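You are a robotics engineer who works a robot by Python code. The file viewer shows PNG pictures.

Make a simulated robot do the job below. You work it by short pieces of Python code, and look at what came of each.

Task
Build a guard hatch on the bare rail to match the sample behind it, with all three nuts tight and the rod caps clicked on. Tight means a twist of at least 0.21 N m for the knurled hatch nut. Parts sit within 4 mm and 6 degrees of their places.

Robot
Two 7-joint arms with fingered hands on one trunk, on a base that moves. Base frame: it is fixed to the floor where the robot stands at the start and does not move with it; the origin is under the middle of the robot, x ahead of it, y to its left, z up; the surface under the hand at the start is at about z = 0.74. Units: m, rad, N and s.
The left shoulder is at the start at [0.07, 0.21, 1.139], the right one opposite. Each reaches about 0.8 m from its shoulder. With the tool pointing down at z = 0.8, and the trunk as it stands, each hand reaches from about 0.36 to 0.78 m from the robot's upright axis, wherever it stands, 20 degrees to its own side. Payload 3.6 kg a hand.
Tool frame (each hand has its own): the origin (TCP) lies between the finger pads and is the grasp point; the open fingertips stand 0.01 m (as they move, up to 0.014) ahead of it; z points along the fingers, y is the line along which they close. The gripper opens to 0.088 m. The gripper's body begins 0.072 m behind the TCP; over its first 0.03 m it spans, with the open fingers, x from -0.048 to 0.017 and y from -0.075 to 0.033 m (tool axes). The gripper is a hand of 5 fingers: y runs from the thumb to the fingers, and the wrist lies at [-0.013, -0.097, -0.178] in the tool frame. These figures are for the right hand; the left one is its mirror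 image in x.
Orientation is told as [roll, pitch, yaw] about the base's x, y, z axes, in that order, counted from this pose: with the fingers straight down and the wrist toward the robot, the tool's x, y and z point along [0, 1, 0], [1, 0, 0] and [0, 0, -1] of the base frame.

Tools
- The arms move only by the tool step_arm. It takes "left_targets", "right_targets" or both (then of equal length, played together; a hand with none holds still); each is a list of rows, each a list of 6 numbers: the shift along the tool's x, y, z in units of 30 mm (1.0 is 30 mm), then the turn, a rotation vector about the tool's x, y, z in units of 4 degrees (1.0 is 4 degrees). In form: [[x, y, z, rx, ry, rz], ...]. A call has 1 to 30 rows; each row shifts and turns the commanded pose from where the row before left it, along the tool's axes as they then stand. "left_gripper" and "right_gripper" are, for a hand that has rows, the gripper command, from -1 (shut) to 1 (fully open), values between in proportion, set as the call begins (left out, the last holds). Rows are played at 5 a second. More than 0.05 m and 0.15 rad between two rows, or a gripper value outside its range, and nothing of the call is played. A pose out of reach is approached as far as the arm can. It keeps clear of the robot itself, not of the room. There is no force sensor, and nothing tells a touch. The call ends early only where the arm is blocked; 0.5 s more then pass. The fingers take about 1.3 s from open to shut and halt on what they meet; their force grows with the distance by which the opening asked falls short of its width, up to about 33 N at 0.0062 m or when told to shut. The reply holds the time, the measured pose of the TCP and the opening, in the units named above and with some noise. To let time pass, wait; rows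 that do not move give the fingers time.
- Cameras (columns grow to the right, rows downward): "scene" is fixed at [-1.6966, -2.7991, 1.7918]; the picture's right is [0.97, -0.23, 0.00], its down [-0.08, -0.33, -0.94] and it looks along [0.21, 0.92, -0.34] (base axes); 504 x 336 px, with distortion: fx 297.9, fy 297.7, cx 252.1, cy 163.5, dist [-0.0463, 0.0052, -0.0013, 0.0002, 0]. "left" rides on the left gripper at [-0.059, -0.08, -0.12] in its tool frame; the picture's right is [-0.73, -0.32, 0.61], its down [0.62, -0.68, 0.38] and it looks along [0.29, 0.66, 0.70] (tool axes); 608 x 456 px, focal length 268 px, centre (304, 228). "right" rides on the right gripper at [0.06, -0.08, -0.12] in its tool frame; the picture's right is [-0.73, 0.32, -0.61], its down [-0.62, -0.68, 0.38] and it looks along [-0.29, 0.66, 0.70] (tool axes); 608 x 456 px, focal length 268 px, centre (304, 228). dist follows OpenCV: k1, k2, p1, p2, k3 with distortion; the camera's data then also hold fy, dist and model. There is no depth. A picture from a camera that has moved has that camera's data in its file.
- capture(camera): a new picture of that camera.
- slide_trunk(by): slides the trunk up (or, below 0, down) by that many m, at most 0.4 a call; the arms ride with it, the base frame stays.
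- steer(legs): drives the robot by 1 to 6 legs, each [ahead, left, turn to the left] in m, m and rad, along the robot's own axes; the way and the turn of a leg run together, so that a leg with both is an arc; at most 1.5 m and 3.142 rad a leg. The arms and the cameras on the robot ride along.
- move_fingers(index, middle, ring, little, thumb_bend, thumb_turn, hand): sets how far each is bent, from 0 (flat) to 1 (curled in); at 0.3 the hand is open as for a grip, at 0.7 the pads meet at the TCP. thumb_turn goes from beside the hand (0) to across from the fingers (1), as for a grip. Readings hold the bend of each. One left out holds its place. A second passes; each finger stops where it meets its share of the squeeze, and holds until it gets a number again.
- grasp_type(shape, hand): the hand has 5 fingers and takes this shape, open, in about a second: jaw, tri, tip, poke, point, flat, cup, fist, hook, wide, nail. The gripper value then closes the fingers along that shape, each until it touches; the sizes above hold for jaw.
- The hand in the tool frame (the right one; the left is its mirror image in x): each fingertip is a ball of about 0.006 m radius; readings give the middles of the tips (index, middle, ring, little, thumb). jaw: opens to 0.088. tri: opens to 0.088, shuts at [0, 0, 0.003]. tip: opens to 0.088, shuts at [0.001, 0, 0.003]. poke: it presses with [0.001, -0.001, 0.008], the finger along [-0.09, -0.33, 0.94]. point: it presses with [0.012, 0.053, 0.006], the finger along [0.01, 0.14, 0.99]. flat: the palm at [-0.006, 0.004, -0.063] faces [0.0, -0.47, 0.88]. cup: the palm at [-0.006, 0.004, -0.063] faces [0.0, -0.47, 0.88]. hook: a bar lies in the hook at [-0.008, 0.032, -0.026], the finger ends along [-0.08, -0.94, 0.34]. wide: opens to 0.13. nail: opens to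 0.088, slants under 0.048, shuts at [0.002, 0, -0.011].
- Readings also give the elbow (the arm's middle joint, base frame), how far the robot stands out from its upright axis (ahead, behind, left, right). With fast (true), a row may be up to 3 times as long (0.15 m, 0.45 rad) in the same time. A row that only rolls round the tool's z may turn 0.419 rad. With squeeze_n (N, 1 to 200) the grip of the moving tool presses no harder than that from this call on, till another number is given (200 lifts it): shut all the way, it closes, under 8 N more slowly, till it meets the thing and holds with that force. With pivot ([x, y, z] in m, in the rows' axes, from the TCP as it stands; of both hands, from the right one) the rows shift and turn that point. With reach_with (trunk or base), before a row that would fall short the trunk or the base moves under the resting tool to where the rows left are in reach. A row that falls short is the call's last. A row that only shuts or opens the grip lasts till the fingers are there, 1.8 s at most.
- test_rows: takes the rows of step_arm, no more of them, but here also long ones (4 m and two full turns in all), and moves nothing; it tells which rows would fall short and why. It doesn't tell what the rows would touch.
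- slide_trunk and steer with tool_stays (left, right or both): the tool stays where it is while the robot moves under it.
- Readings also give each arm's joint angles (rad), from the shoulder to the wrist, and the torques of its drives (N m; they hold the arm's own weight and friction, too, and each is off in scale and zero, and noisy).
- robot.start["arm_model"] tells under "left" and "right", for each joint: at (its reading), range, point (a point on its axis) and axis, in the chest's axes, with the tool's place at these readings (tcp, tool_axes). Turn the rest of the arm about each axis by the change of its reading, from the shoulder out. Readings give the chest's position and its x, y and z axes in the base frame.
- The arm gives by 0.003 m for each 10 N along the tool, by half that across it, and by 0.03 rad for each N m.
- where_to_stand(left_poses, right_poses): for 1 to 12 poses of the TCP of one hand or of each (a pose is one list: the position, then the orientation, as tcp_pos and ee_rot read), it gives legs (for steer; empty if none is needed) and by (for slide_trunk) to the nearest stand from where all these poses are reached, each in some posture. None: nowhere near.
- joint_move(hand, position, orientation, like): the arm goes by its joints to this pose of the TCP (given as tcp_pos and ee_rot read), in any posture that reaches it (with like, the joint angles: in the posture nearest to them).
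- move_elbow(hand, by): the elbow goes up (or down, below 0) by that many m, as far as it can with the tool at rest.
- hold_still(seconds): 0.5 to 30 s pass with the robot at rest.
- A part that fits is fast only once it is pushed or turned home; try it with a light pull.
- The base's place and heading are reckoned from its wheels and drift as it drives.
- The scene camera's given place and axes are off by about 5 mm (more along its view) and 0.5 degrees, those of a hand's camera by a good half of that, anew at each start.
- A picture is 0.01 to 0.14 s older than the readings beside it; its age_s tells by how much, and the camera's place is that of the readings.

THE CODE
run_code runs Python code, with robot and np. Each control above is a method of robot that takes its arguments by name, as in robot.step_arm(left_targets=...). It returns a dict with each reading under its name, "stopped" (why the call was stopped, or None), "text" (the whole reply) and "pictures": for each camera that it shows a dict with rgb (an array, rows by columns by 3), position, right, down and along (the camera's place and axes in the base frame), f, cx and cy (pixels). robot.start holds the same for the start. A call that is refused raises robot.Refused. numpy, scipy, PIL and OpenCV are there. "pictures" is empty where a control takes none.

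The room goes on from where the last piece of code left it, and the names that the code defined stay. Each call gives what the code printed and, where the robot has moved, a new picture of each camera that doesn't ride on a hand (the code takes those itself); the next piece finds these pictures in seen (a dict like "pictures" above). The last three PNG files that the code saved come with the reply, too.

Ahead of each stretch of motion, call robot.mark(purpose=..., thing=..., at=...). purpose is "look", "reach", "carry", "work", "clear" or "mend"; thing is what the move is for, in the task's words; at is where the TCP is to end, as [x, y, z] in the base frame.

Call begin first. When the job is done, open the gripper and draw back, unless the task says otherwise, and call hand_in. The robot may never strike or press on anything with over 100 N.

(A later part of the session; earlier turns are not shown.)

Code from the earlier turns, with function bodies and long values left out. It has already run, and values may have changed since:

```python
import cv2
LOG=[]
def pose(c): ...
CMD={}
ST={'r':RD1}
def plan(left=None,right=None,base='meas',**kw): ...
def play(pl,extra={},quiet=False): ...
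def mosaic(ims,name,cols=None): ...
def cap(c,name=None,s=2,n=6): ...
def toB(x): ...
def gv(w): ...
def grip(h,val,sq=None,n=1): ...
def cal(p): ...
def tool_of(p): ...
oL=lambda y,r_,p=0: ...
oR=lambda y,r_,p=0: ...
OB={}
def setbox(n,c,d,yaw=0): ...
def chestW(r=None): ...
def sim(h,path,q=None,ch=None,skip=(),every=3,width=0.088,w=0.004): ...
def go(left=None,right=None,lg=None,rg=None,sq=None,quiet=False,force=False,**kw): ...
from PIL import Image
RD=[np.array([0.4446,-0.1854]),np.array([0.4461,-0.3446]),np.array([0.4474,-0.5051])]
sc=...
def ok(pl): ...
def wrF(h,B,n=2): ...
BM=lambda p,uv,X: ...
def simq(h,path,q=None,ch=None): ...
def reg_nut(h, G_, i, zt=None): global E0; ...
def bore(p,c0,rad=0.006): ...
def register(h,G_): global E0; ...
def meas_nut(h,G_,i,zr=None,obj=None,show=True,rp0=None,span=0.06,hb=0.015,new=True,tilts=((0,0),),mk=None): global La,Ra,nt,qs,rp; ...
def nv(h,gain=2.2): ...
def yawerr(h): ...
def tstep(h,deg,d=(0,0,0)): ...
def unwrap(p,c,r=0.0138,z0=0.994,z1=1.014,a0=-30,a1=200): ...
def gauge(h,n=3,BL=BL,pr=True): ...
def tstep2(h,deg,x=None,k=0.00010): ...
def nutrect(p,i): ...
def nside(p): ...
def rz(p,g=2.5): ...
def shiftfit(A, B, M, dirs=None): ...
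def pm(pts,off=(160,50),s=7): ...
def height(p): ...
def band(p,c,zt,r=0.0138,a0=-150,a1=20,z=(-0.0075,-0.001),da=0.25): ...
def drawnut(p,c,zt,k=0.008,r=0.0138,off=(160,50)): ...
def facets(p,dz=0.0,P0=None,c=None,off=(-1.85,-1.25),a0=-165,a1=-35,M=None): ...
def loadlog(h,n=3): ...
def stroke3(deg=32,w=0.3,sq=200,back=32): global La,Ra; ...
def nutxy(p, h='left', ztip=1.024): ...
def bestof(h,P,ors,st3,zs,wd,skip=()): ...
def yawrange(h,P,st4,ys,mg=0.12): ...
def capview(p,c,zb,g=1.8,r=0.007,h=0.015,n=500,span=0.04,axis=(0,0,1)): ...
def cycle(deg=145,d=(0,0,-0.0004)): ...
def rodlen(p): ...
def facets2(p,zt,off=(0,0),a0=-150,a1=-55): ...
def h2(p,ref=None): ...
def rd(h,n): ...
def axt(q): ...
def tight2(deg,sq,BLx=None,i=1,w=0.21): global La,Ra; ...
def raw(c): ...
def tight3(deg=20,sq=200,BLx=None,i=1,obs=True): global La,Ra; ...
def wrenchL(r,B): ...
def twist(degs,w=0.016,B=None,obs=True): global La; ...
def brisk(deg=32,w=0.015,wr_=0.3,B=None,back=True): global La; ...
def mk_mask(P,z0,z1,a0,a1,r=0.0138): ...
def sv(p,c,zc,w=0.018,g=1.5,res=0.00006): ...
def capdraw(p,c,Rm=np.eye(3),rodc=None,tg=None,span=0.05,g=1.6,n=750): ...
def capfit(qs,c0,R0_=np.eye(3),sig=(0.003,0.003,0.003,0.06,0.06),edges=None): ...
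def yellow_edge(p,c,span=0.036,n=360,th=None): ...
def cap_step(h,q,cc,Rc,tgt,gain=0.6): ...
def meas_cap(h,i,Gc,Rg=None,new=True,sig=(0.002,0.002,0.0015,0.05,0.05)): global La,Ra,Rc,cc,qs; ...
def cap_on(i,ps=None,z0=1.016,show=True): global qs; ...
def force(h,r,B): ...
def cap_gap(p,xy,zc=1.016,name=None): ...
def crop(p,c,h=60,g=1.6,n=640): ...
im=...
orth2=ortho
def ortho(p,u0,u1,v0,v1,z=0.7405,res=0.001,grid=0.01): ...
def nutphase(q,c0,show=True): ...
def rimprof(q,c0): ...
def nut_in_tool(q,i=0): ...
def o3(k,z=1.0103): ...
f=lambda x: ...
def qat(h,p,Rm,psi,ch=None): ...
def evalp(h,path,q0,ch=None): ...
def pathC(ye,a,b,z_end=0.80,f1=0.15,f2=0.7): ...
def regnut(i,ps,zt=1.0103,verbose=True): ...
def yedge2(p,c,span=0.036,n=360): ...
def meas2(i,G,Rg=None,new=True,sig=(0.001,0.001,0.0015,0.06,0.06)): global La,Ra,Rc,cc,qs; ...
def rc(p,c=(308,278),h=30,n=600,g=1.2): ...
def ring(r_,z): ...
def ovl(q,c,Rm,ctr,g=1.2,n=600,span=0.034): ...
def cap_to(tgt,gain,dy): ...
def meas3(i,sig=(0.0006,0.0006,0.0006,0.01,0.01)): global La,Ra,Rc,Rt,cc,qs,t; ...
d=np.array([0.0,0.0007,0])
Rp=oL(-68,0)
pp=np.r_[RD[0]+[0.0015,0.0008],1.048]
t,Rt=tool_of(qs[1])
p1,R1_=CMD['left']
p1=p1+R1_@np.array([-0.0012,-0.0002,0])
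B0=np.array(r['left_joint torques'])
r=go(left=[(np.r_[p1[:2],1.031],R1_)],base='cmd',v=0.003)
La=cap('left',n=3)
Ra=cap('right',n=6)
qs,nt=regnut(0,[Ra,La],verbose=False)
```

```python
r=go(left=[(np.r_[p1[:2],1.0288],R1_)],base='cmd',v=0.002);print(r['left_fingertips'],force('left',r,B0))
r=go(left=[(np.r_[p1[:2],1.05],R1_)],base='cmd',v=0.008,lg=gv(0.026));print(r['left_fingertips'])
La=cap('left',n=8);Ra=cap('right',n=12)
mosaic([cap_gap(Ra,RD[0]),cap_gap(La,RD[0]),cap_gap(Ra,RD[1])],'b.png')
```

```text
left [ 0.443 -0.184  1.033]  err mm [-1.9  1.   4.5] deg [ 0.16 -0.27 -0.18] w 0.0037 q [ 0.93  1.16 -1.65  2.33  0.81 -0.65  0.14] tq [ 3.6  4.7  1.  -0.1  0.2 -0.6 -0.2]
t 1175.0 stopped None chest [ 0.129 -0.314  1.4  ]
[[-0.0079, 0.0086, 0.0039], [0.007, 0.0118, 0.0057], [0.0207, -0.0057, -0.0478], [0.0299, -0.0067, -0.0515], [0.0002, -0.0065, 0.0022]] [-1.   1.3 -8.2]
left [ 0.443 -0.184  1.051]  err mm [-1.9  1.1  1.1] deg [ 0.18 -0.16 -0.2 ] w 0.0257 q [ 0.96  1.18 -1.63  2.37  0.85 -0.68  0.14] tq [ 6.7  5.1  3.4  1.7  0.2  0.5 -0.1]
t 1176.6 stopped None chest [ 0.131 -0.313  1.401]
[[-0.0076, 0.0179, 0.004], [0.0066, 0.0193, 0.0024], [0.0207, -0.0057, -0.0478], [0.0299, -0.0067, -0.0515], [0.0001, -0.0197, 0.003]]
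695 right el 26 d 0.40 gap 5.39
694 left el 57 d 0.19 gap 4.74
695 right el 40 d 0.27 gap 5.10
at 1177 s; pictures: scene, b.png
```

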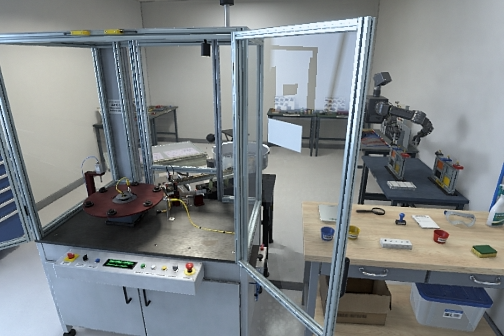

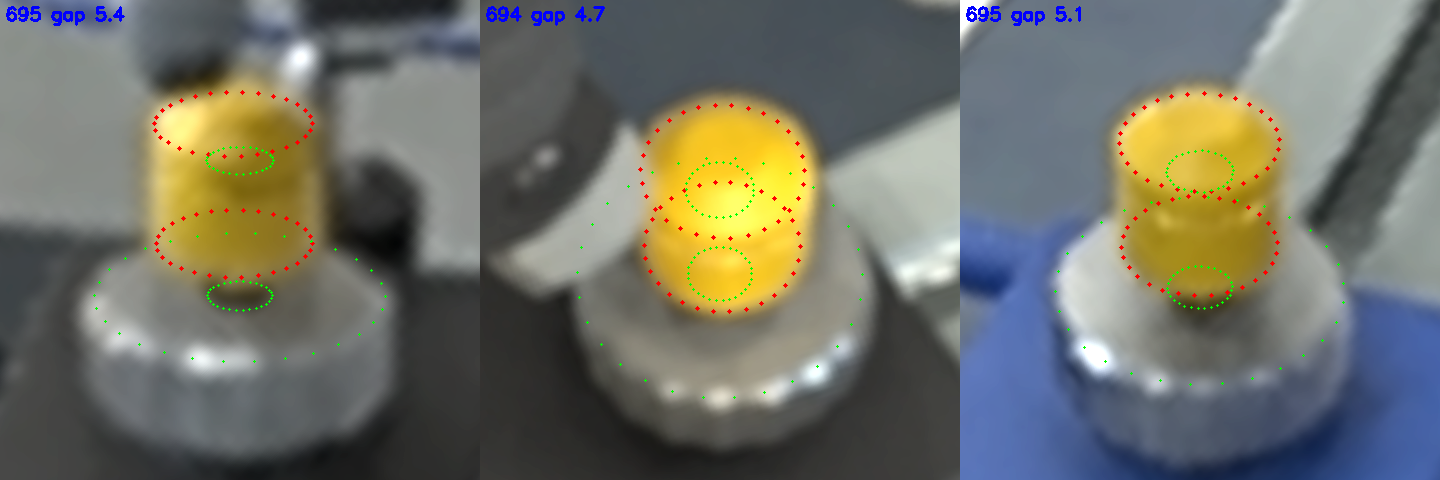

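```python
robot.mark(purpose='work',thing='rod cap',at=toB(np.r_[RD[0],1.033]))
p1=p1+np.array([0.0008,-0.0006,0])
r=go(left=[(np.r_[p1[:2],1.0245],R1_)],base='cmd',v=0.007)
r=grip('left',-1,sq=5);B0=np.array(r['left_joint torques'])
r=go(left=[(np.r_[p1[:2],1.033],R1_)],base='cmd',v=0.003);print(r['left_fingertips'],force('left',r,B0))
La=cap('left',n=6);Ra=cap('right',n=8);qs,nt=regnut(0,[Ra,La],verbose=False);mosaic([capdraw(q,np.r_[RD[0],1.0154],rodc=RD[0],span=0.06,n=640,g=1.3) for q in qs],'b.png')
```

```text
left [ 0.444 -0.184  1.024]  err mm [-1.6  1.6 -0.2] deg [ 0.21 -0.14 -0.06] w 0.0254 q [ 0.93  1.14 -1.68  2.31  0.78 -0.63  0.16] tq [ 6.8  4.4  3.   1.9  0.   0.7 -0.1]
t 1178.1 stopped None chest [ 0.131 -0.315  1.401]
left [ 0.444 -0.184  1.024]  err mm [-1.9  1.9 -0.2] deg [ 0.17 -0.2  -0.06] w 0.0062 q [ 0.93  1.14 -1.68  2.31  0.78 -0.63  0.16] tq [ 6.9  4.1  3.2  1.9  0.2  0.7 -0.1]
t 1179.6 stopped None chest [ 0.13  -0.314  1.401]
[[-0.0083, 0.0064, 0.0037], [0.0058, 0.0101, 0.0027], [0.0209, -0.0057, -0.049], [0.029, -0.0065, -0.0537], [-0.0002, -0.0123, 0.0025]] [0.66, 0.67, 0.97, 0.98, 0.65, 1.0]
left [ 0.443 -0.184  1.033]  err mm [-2.5  1.  -0.3] deg [ 0.14 -0.26 -0.12] w 0.003 q [ 0.95  1.15 -1.67  2.33  0.8  -0.64  0.16] tq [ 8.   4.3  4.2  2.2  0.   1.3 -0.1]
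t 1181.2 stopped None chest [ 0.129 -0.314  1.401]
[[-0.0081, 0.0055, 0.0044], [0.0083, 0.0072, 0.0031], [0.0208, -0.004, -0.0533], [0.0307, -0.0041, -0.0579], [-0.0006, -0.0121, 0.0036]] [ 1.5 -1.   2.3]
at 1181 s; pictures: scene, b.png
```

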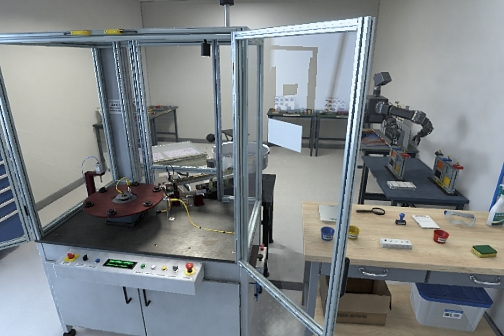

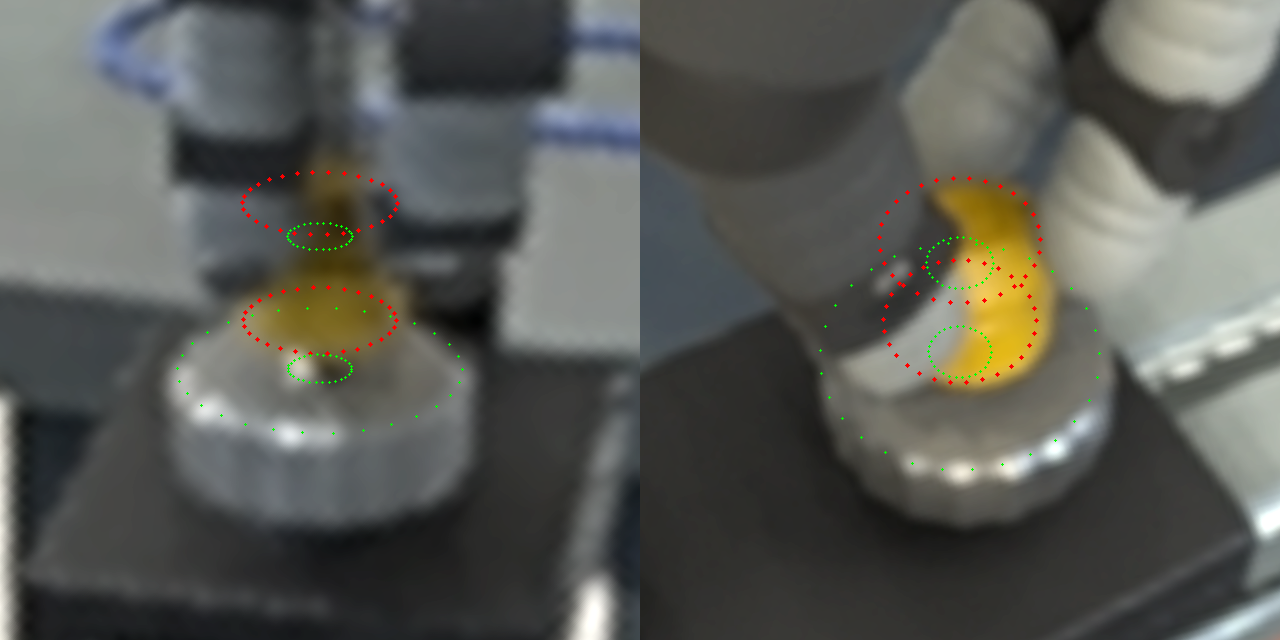

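```python
setbox('cap1',np.r_[RD[0],1.0227],(0.015,0.015,0.015));CMD['right']=pose('right');p1=CMD['left'][0];cp_,cR=chestW()
wl=[(np.r_[p1[:2],1.075],oL(-68,0),0.015),(np.array([0.46,-0.10,1.085]),oL(-60,0)),(np.array([0.42,0.04,1.02]),oL(-45,0))]
for wr in ([(np.array([0.55,-0.47,1.10]),oR(105,0)),(np.array([0.50,-0.60,1.10]),oR(85,0)),(np.array([0.42,-0.70,1.02]),oR(50,0))],
           [(np.array([0.55,-0.47,1.10]),oR(105,0)),(np.array([0.50,-0.60,1.10]),oR(75,0)),(np.array([0.42,-0.70,1.02]),oR(30,0))]):
    pl=plan(left=wl,right=wr,base='cmd',v=0.03);print(len(pl['left']),ok(pl))
    for h in pl:
        q,s,Q=evalp(h,pl[h],np.array(ST['r'][h+'_joint angles']));print(h,q.round(2),s);sim(h,pl[h][(3 if h=='left' else 0):],every=0,width=0.088)
print([np.round(x[0],3).tolist() for x in pl['left'][:7]])
```

```text
14 True
left [ 0.79  1.73 -1.67  2.13  1.74 -0.19 -0.78] err 0.000 mg 0.11 min|q6| 0.19 dq 0.20
worst [((0.041, 'thumb', 0), 'f_pin'), ((0.043, 'fing', 0), 'cap1'), ((0.051, 'fing', 0), 'rod1'), ((0.054, 'fing', 0), 'nut1')]
right [ 1.    1.74 -1.83  2.    2.25 -0.36 -1.37] err 0.000 mg 0.47 min|q6| 0.36 dq 0.11
worst [((0.066, 'fing', 10), 'f_red'), ((0.078, 'fing', 7), 'cap3'), ((0.086, 'fing', 7), 'rod3'), ((0.086, 'fing', 8), 'nut3')]
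15 True
left [ 0.78  1.73 -1.66  2.13  1.74 -0.19 -0.78] err 0.000 mg 0.11 min|q6| 0.19 dq 0.19
worst [((0.038, 'thumb', 0), 'f_pin'), ((0.042, 'fing', 0), 'cap1'), ((0.05, 'fing', 0), 'rod1'), ((0.052, 'fing', 0), 'nut1')]
right [ 0.85  1.78 -1.76  2.11  1.25 -0.09 -0.12] err 0.000 mg 0.39 min|q6| 0.09 dq 0.29
worst [((0.069, 'fing', 10), 'f_red'), ((0.083, 'fing', 6), 'cap3'), ((0.091, 'fing', 6), 'rod3'), ((0.091, 'fing', 8), 'nut3')]
[[0.446, -0.185, 1.033], [0.446, -0.185, 1.037], [0.446, -0.185, 1.049], [0.446, -0.183, 1.062], [0.448, -0.175, 1.072], [0.451, -0.156, 1.078], [0.454, -0.132, 1.081]]
at 1181 s; pictures: scene
```

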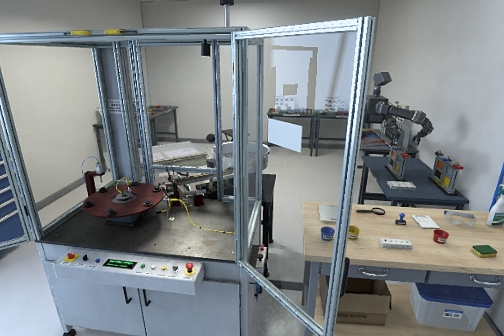

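```python
wl=[(np.r_[p1[:2],1.075],oL(-68,0),0.015),(np.array([0.46,-0.10,1.085]),oL(-68,0)),(np.array([0.41,0.04,1.03]),oL(-68,0))]
wr=[(np.array([0.55,-0.47,1.10]),oR(105,0)),(np.array([0.50,-0.61,1.10]),oR(88,0)),(np.array([0.41,-0.73,1.03]),oR(62,0))]
pl=plan(left=wl,right=wr,base='cmd',v=0.03);good=ok(pl)
for h in pl:
    q,s,Q=evalp(h,pl[h],np.array(ST['r'][h+'_joint angles']));print(h,q.round(2),s);good&=s.startswith('err 0.000')
if good:
    robot.mark(purpose='clear',thing='guard hatch',at=toB(wl[-1][0]))
    r=play(pl,{'left_gripper':1,'right_gripper':1})
    La=cap('left','a.png',2,n=10);Ra=cap('right','b.png',2,n=10)
```

```text
left [ 0.93  1.71 -1.71  2.06  2.14 -0.52 -1.45] err 0.000 mg 0.12 min|q6| 0.51 dq 0.19
right [ 1.03  1.76 -1.81  1.88  2.39 -0.61 -1.68] err 0.000 mg 0.45 min|q6| 0.61 dq 0.10
left [0.407 0.039 1.031]  err mm [-2.9 -0.7  1.2] deg [ 0.2  -0.27 -0.18] w 0.0826 q [ 0.98  1.73 -1.75  2.07  2.14 -0.53 -1.46] tq [ 2.4  6.7  3.3  0.5  0.3 -0.  -0. ]
right [ 0.41  -0.73   1.031]  err mm [0.1 0.3 1.1] deg [ 0.16 -0.33  0.09] w 0.0807 q [ 1.44  1.81 -2.13  1.89  2.22 -0.69 -1.57] tq [ 1.4  2.   5.6  0.8  0.2 -0.2  0.3]
t 1184.6 stopped None chest [ 0.127 -0.315  1.399]
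at 1190 s; pictures: scene, a.png, b.png
```

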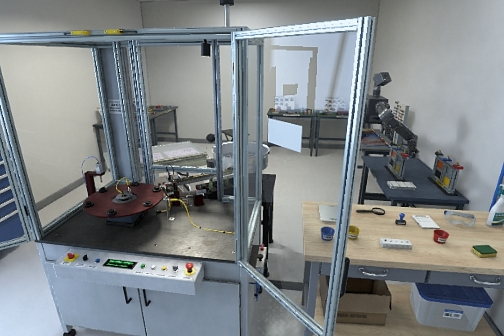

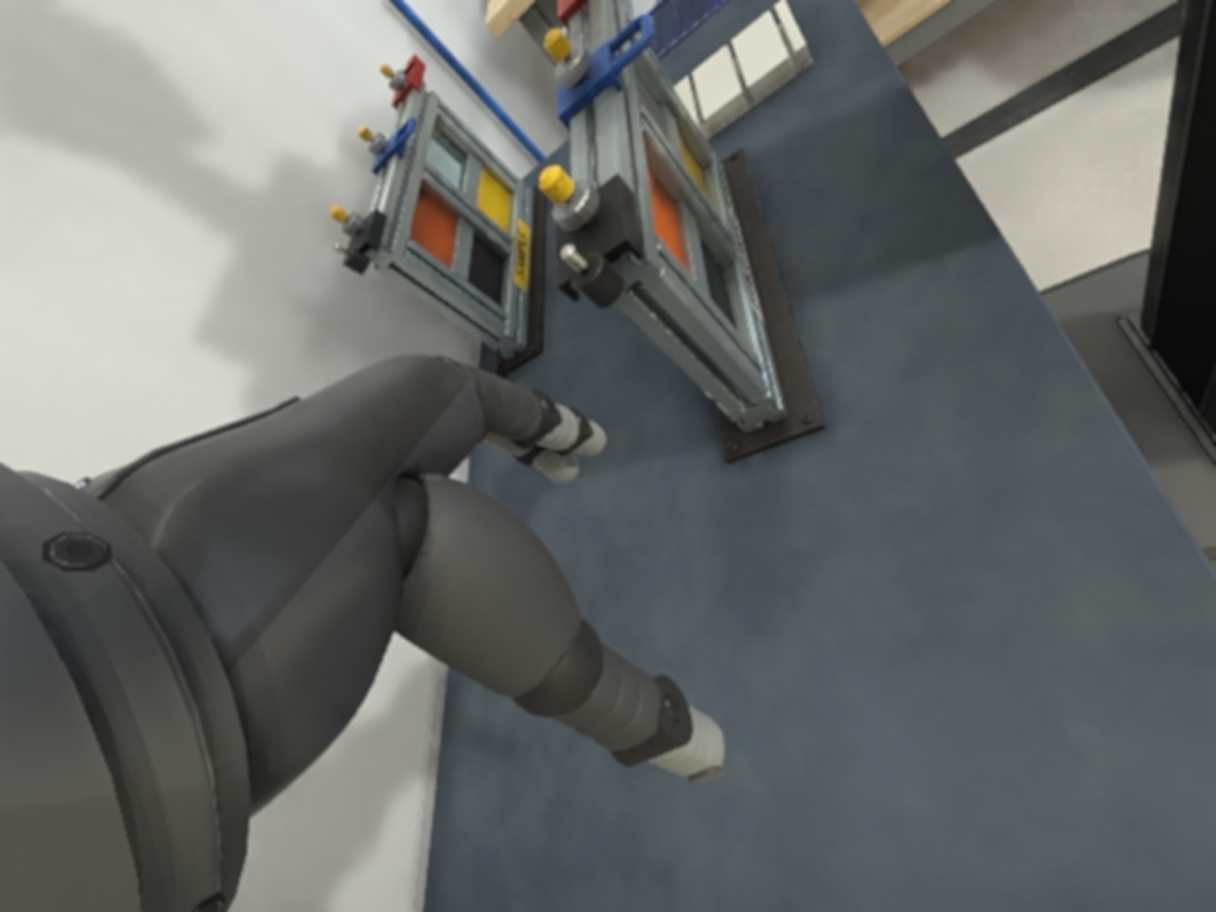

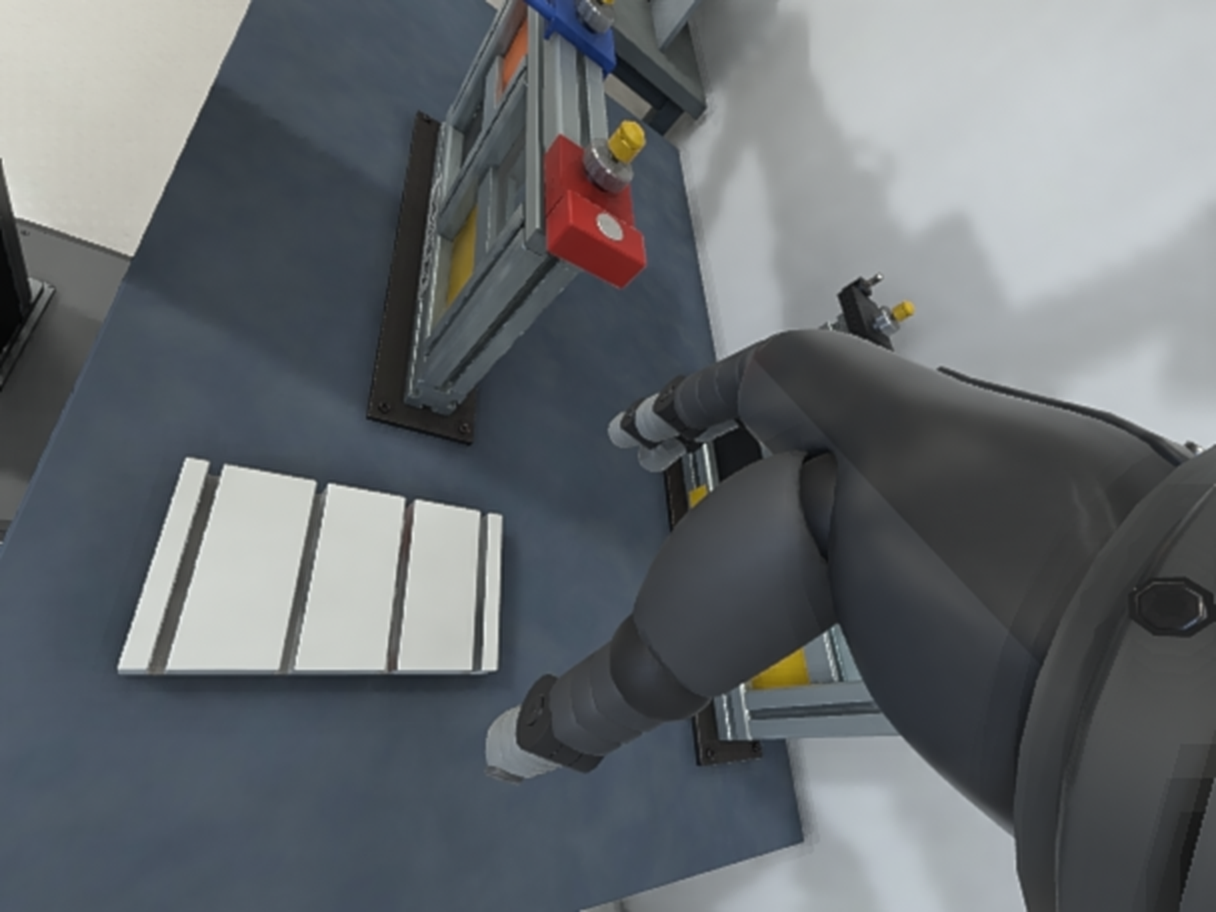

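```python
ims=[cap_gap(La,RD[0]),cap_gap(La,RD[1]),cap_gap(Ra,RD[2])];mosaic(ims,'a.png')
def tv(q,c,z,span=0.12,n=600,g=1.5):
    im=np.clip(orth2(q,np.array(c),z,span,n)*g,0,255).astype(np.uint8).copy()
    for k in range(0,n,50): cv2.line(im,(k,0),(k,n),(0,255,0),1) if k%100==0 else None;cv2.line(im,(0,k),(n,k),(0,255,0),1) if k%100==0 else None
    return im
for k in ('f_black','f_blue','f_red'): print(k,OB[k][0].round(4),(2*OB[k][1]).round(3))
mosaic([tv(cal(LOG[694]),RD[0]+[0,0.015],0.9975),tv(cal(LOG[675]),RD[1]+[-0.015,0],0.9955),tv(Ra,RD[2]+[0,-0.015],0.9975),tv(La,RD[0]+[0,0.015],0.9975),tv(cal(LOG[695]),RD[1]+[-0.015,0],0.9955),tv(La,RD[1]+[-0.015,0],0.9955)],'b.png',cols=3)
sc=cap('scene',n=8);im=np.asarray(sc['rgb'])[120:220,370:480];Image.fromarray(cv2.resize(im,None,fx=9,fy=9,interpolation=cv2.INTER_CUBIC)).save('c.png')
```

```text
698 left el 24 d 0.33 gap 5.36
698 left el 17 d 0.47 gap 5.35
699 right el 24 d 0.32 gap 5.16
f_black [ 0.444 -0.166  0.989] [0.05  0.08  0.018]
f_blue [ 0.429 -0.345  0.989] [0.086 0.046 0.018]
f_red [ 0.448 -0.522  0.992] [0.05  0.076 0.022]
Traceback (most recent call last):
  File "code549", line 8, in <module>
    sc=cap('scene',n=8);im=np.asarray(sc['rgb'])[120:220,370:480];Image.fromarray(cv2.resize(im,None,fx=9,fy=9,interpolation=cv2.INTER_CUBIC)).save('c.png')
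  File "code16", line 11, in cap
    return cal(p)
  File "code32", line 5, in cal
    Cm=camR(p);d=CAL[p['cam']]+p.get('E',0);pos=p['position']+Cm@d[:3];Cm=Cm@Rot.from_rotvec(d[3:]).as_matrix()
                 ~~~^^^^^^^^^^
KeyError: 'scene'
at 1194 s; pictures: a.png, b.png
```

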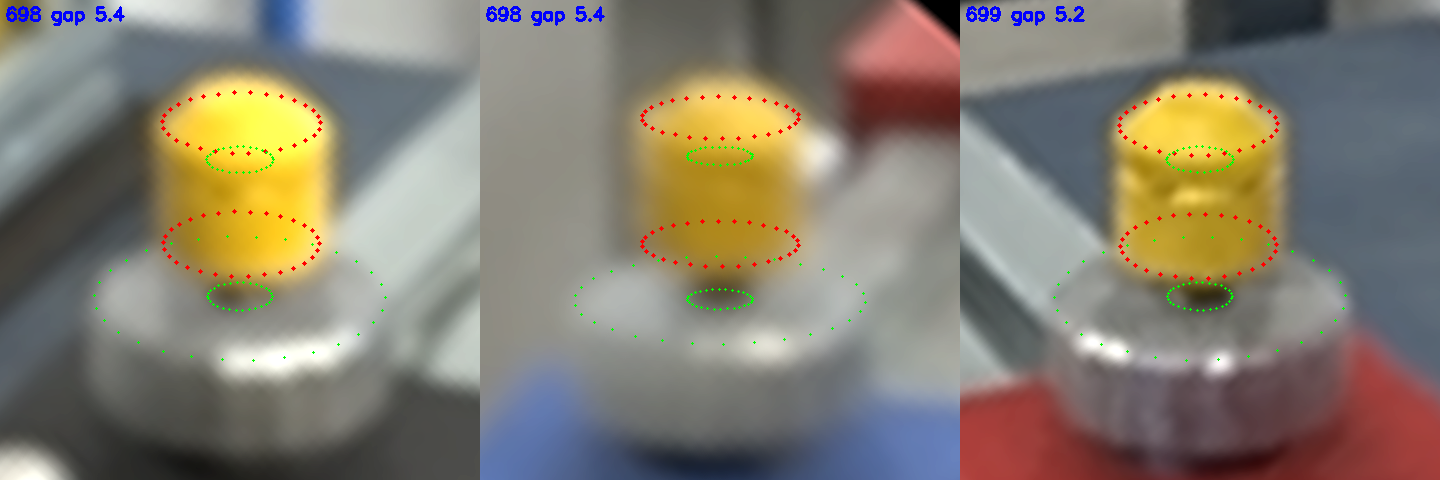

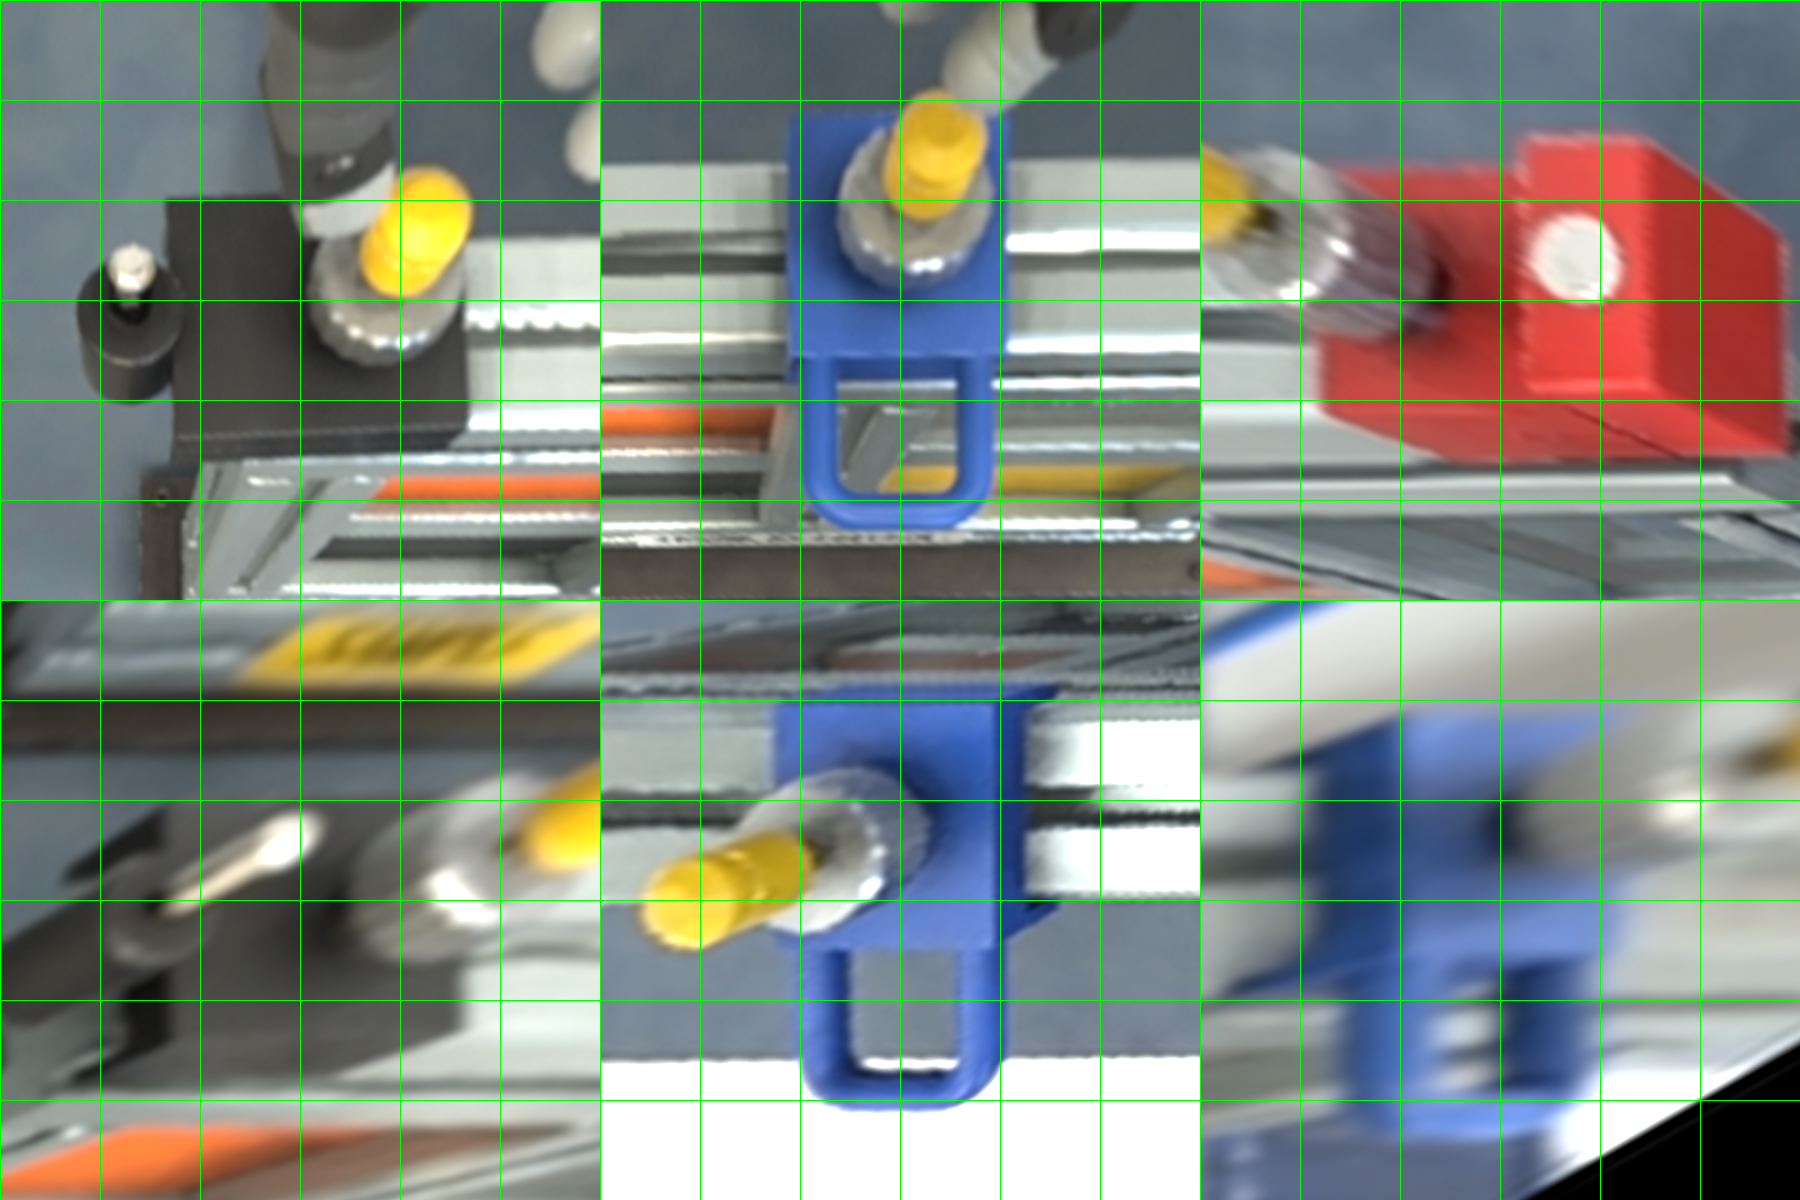

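Request:
hand_in()

```text
Handed in.
```

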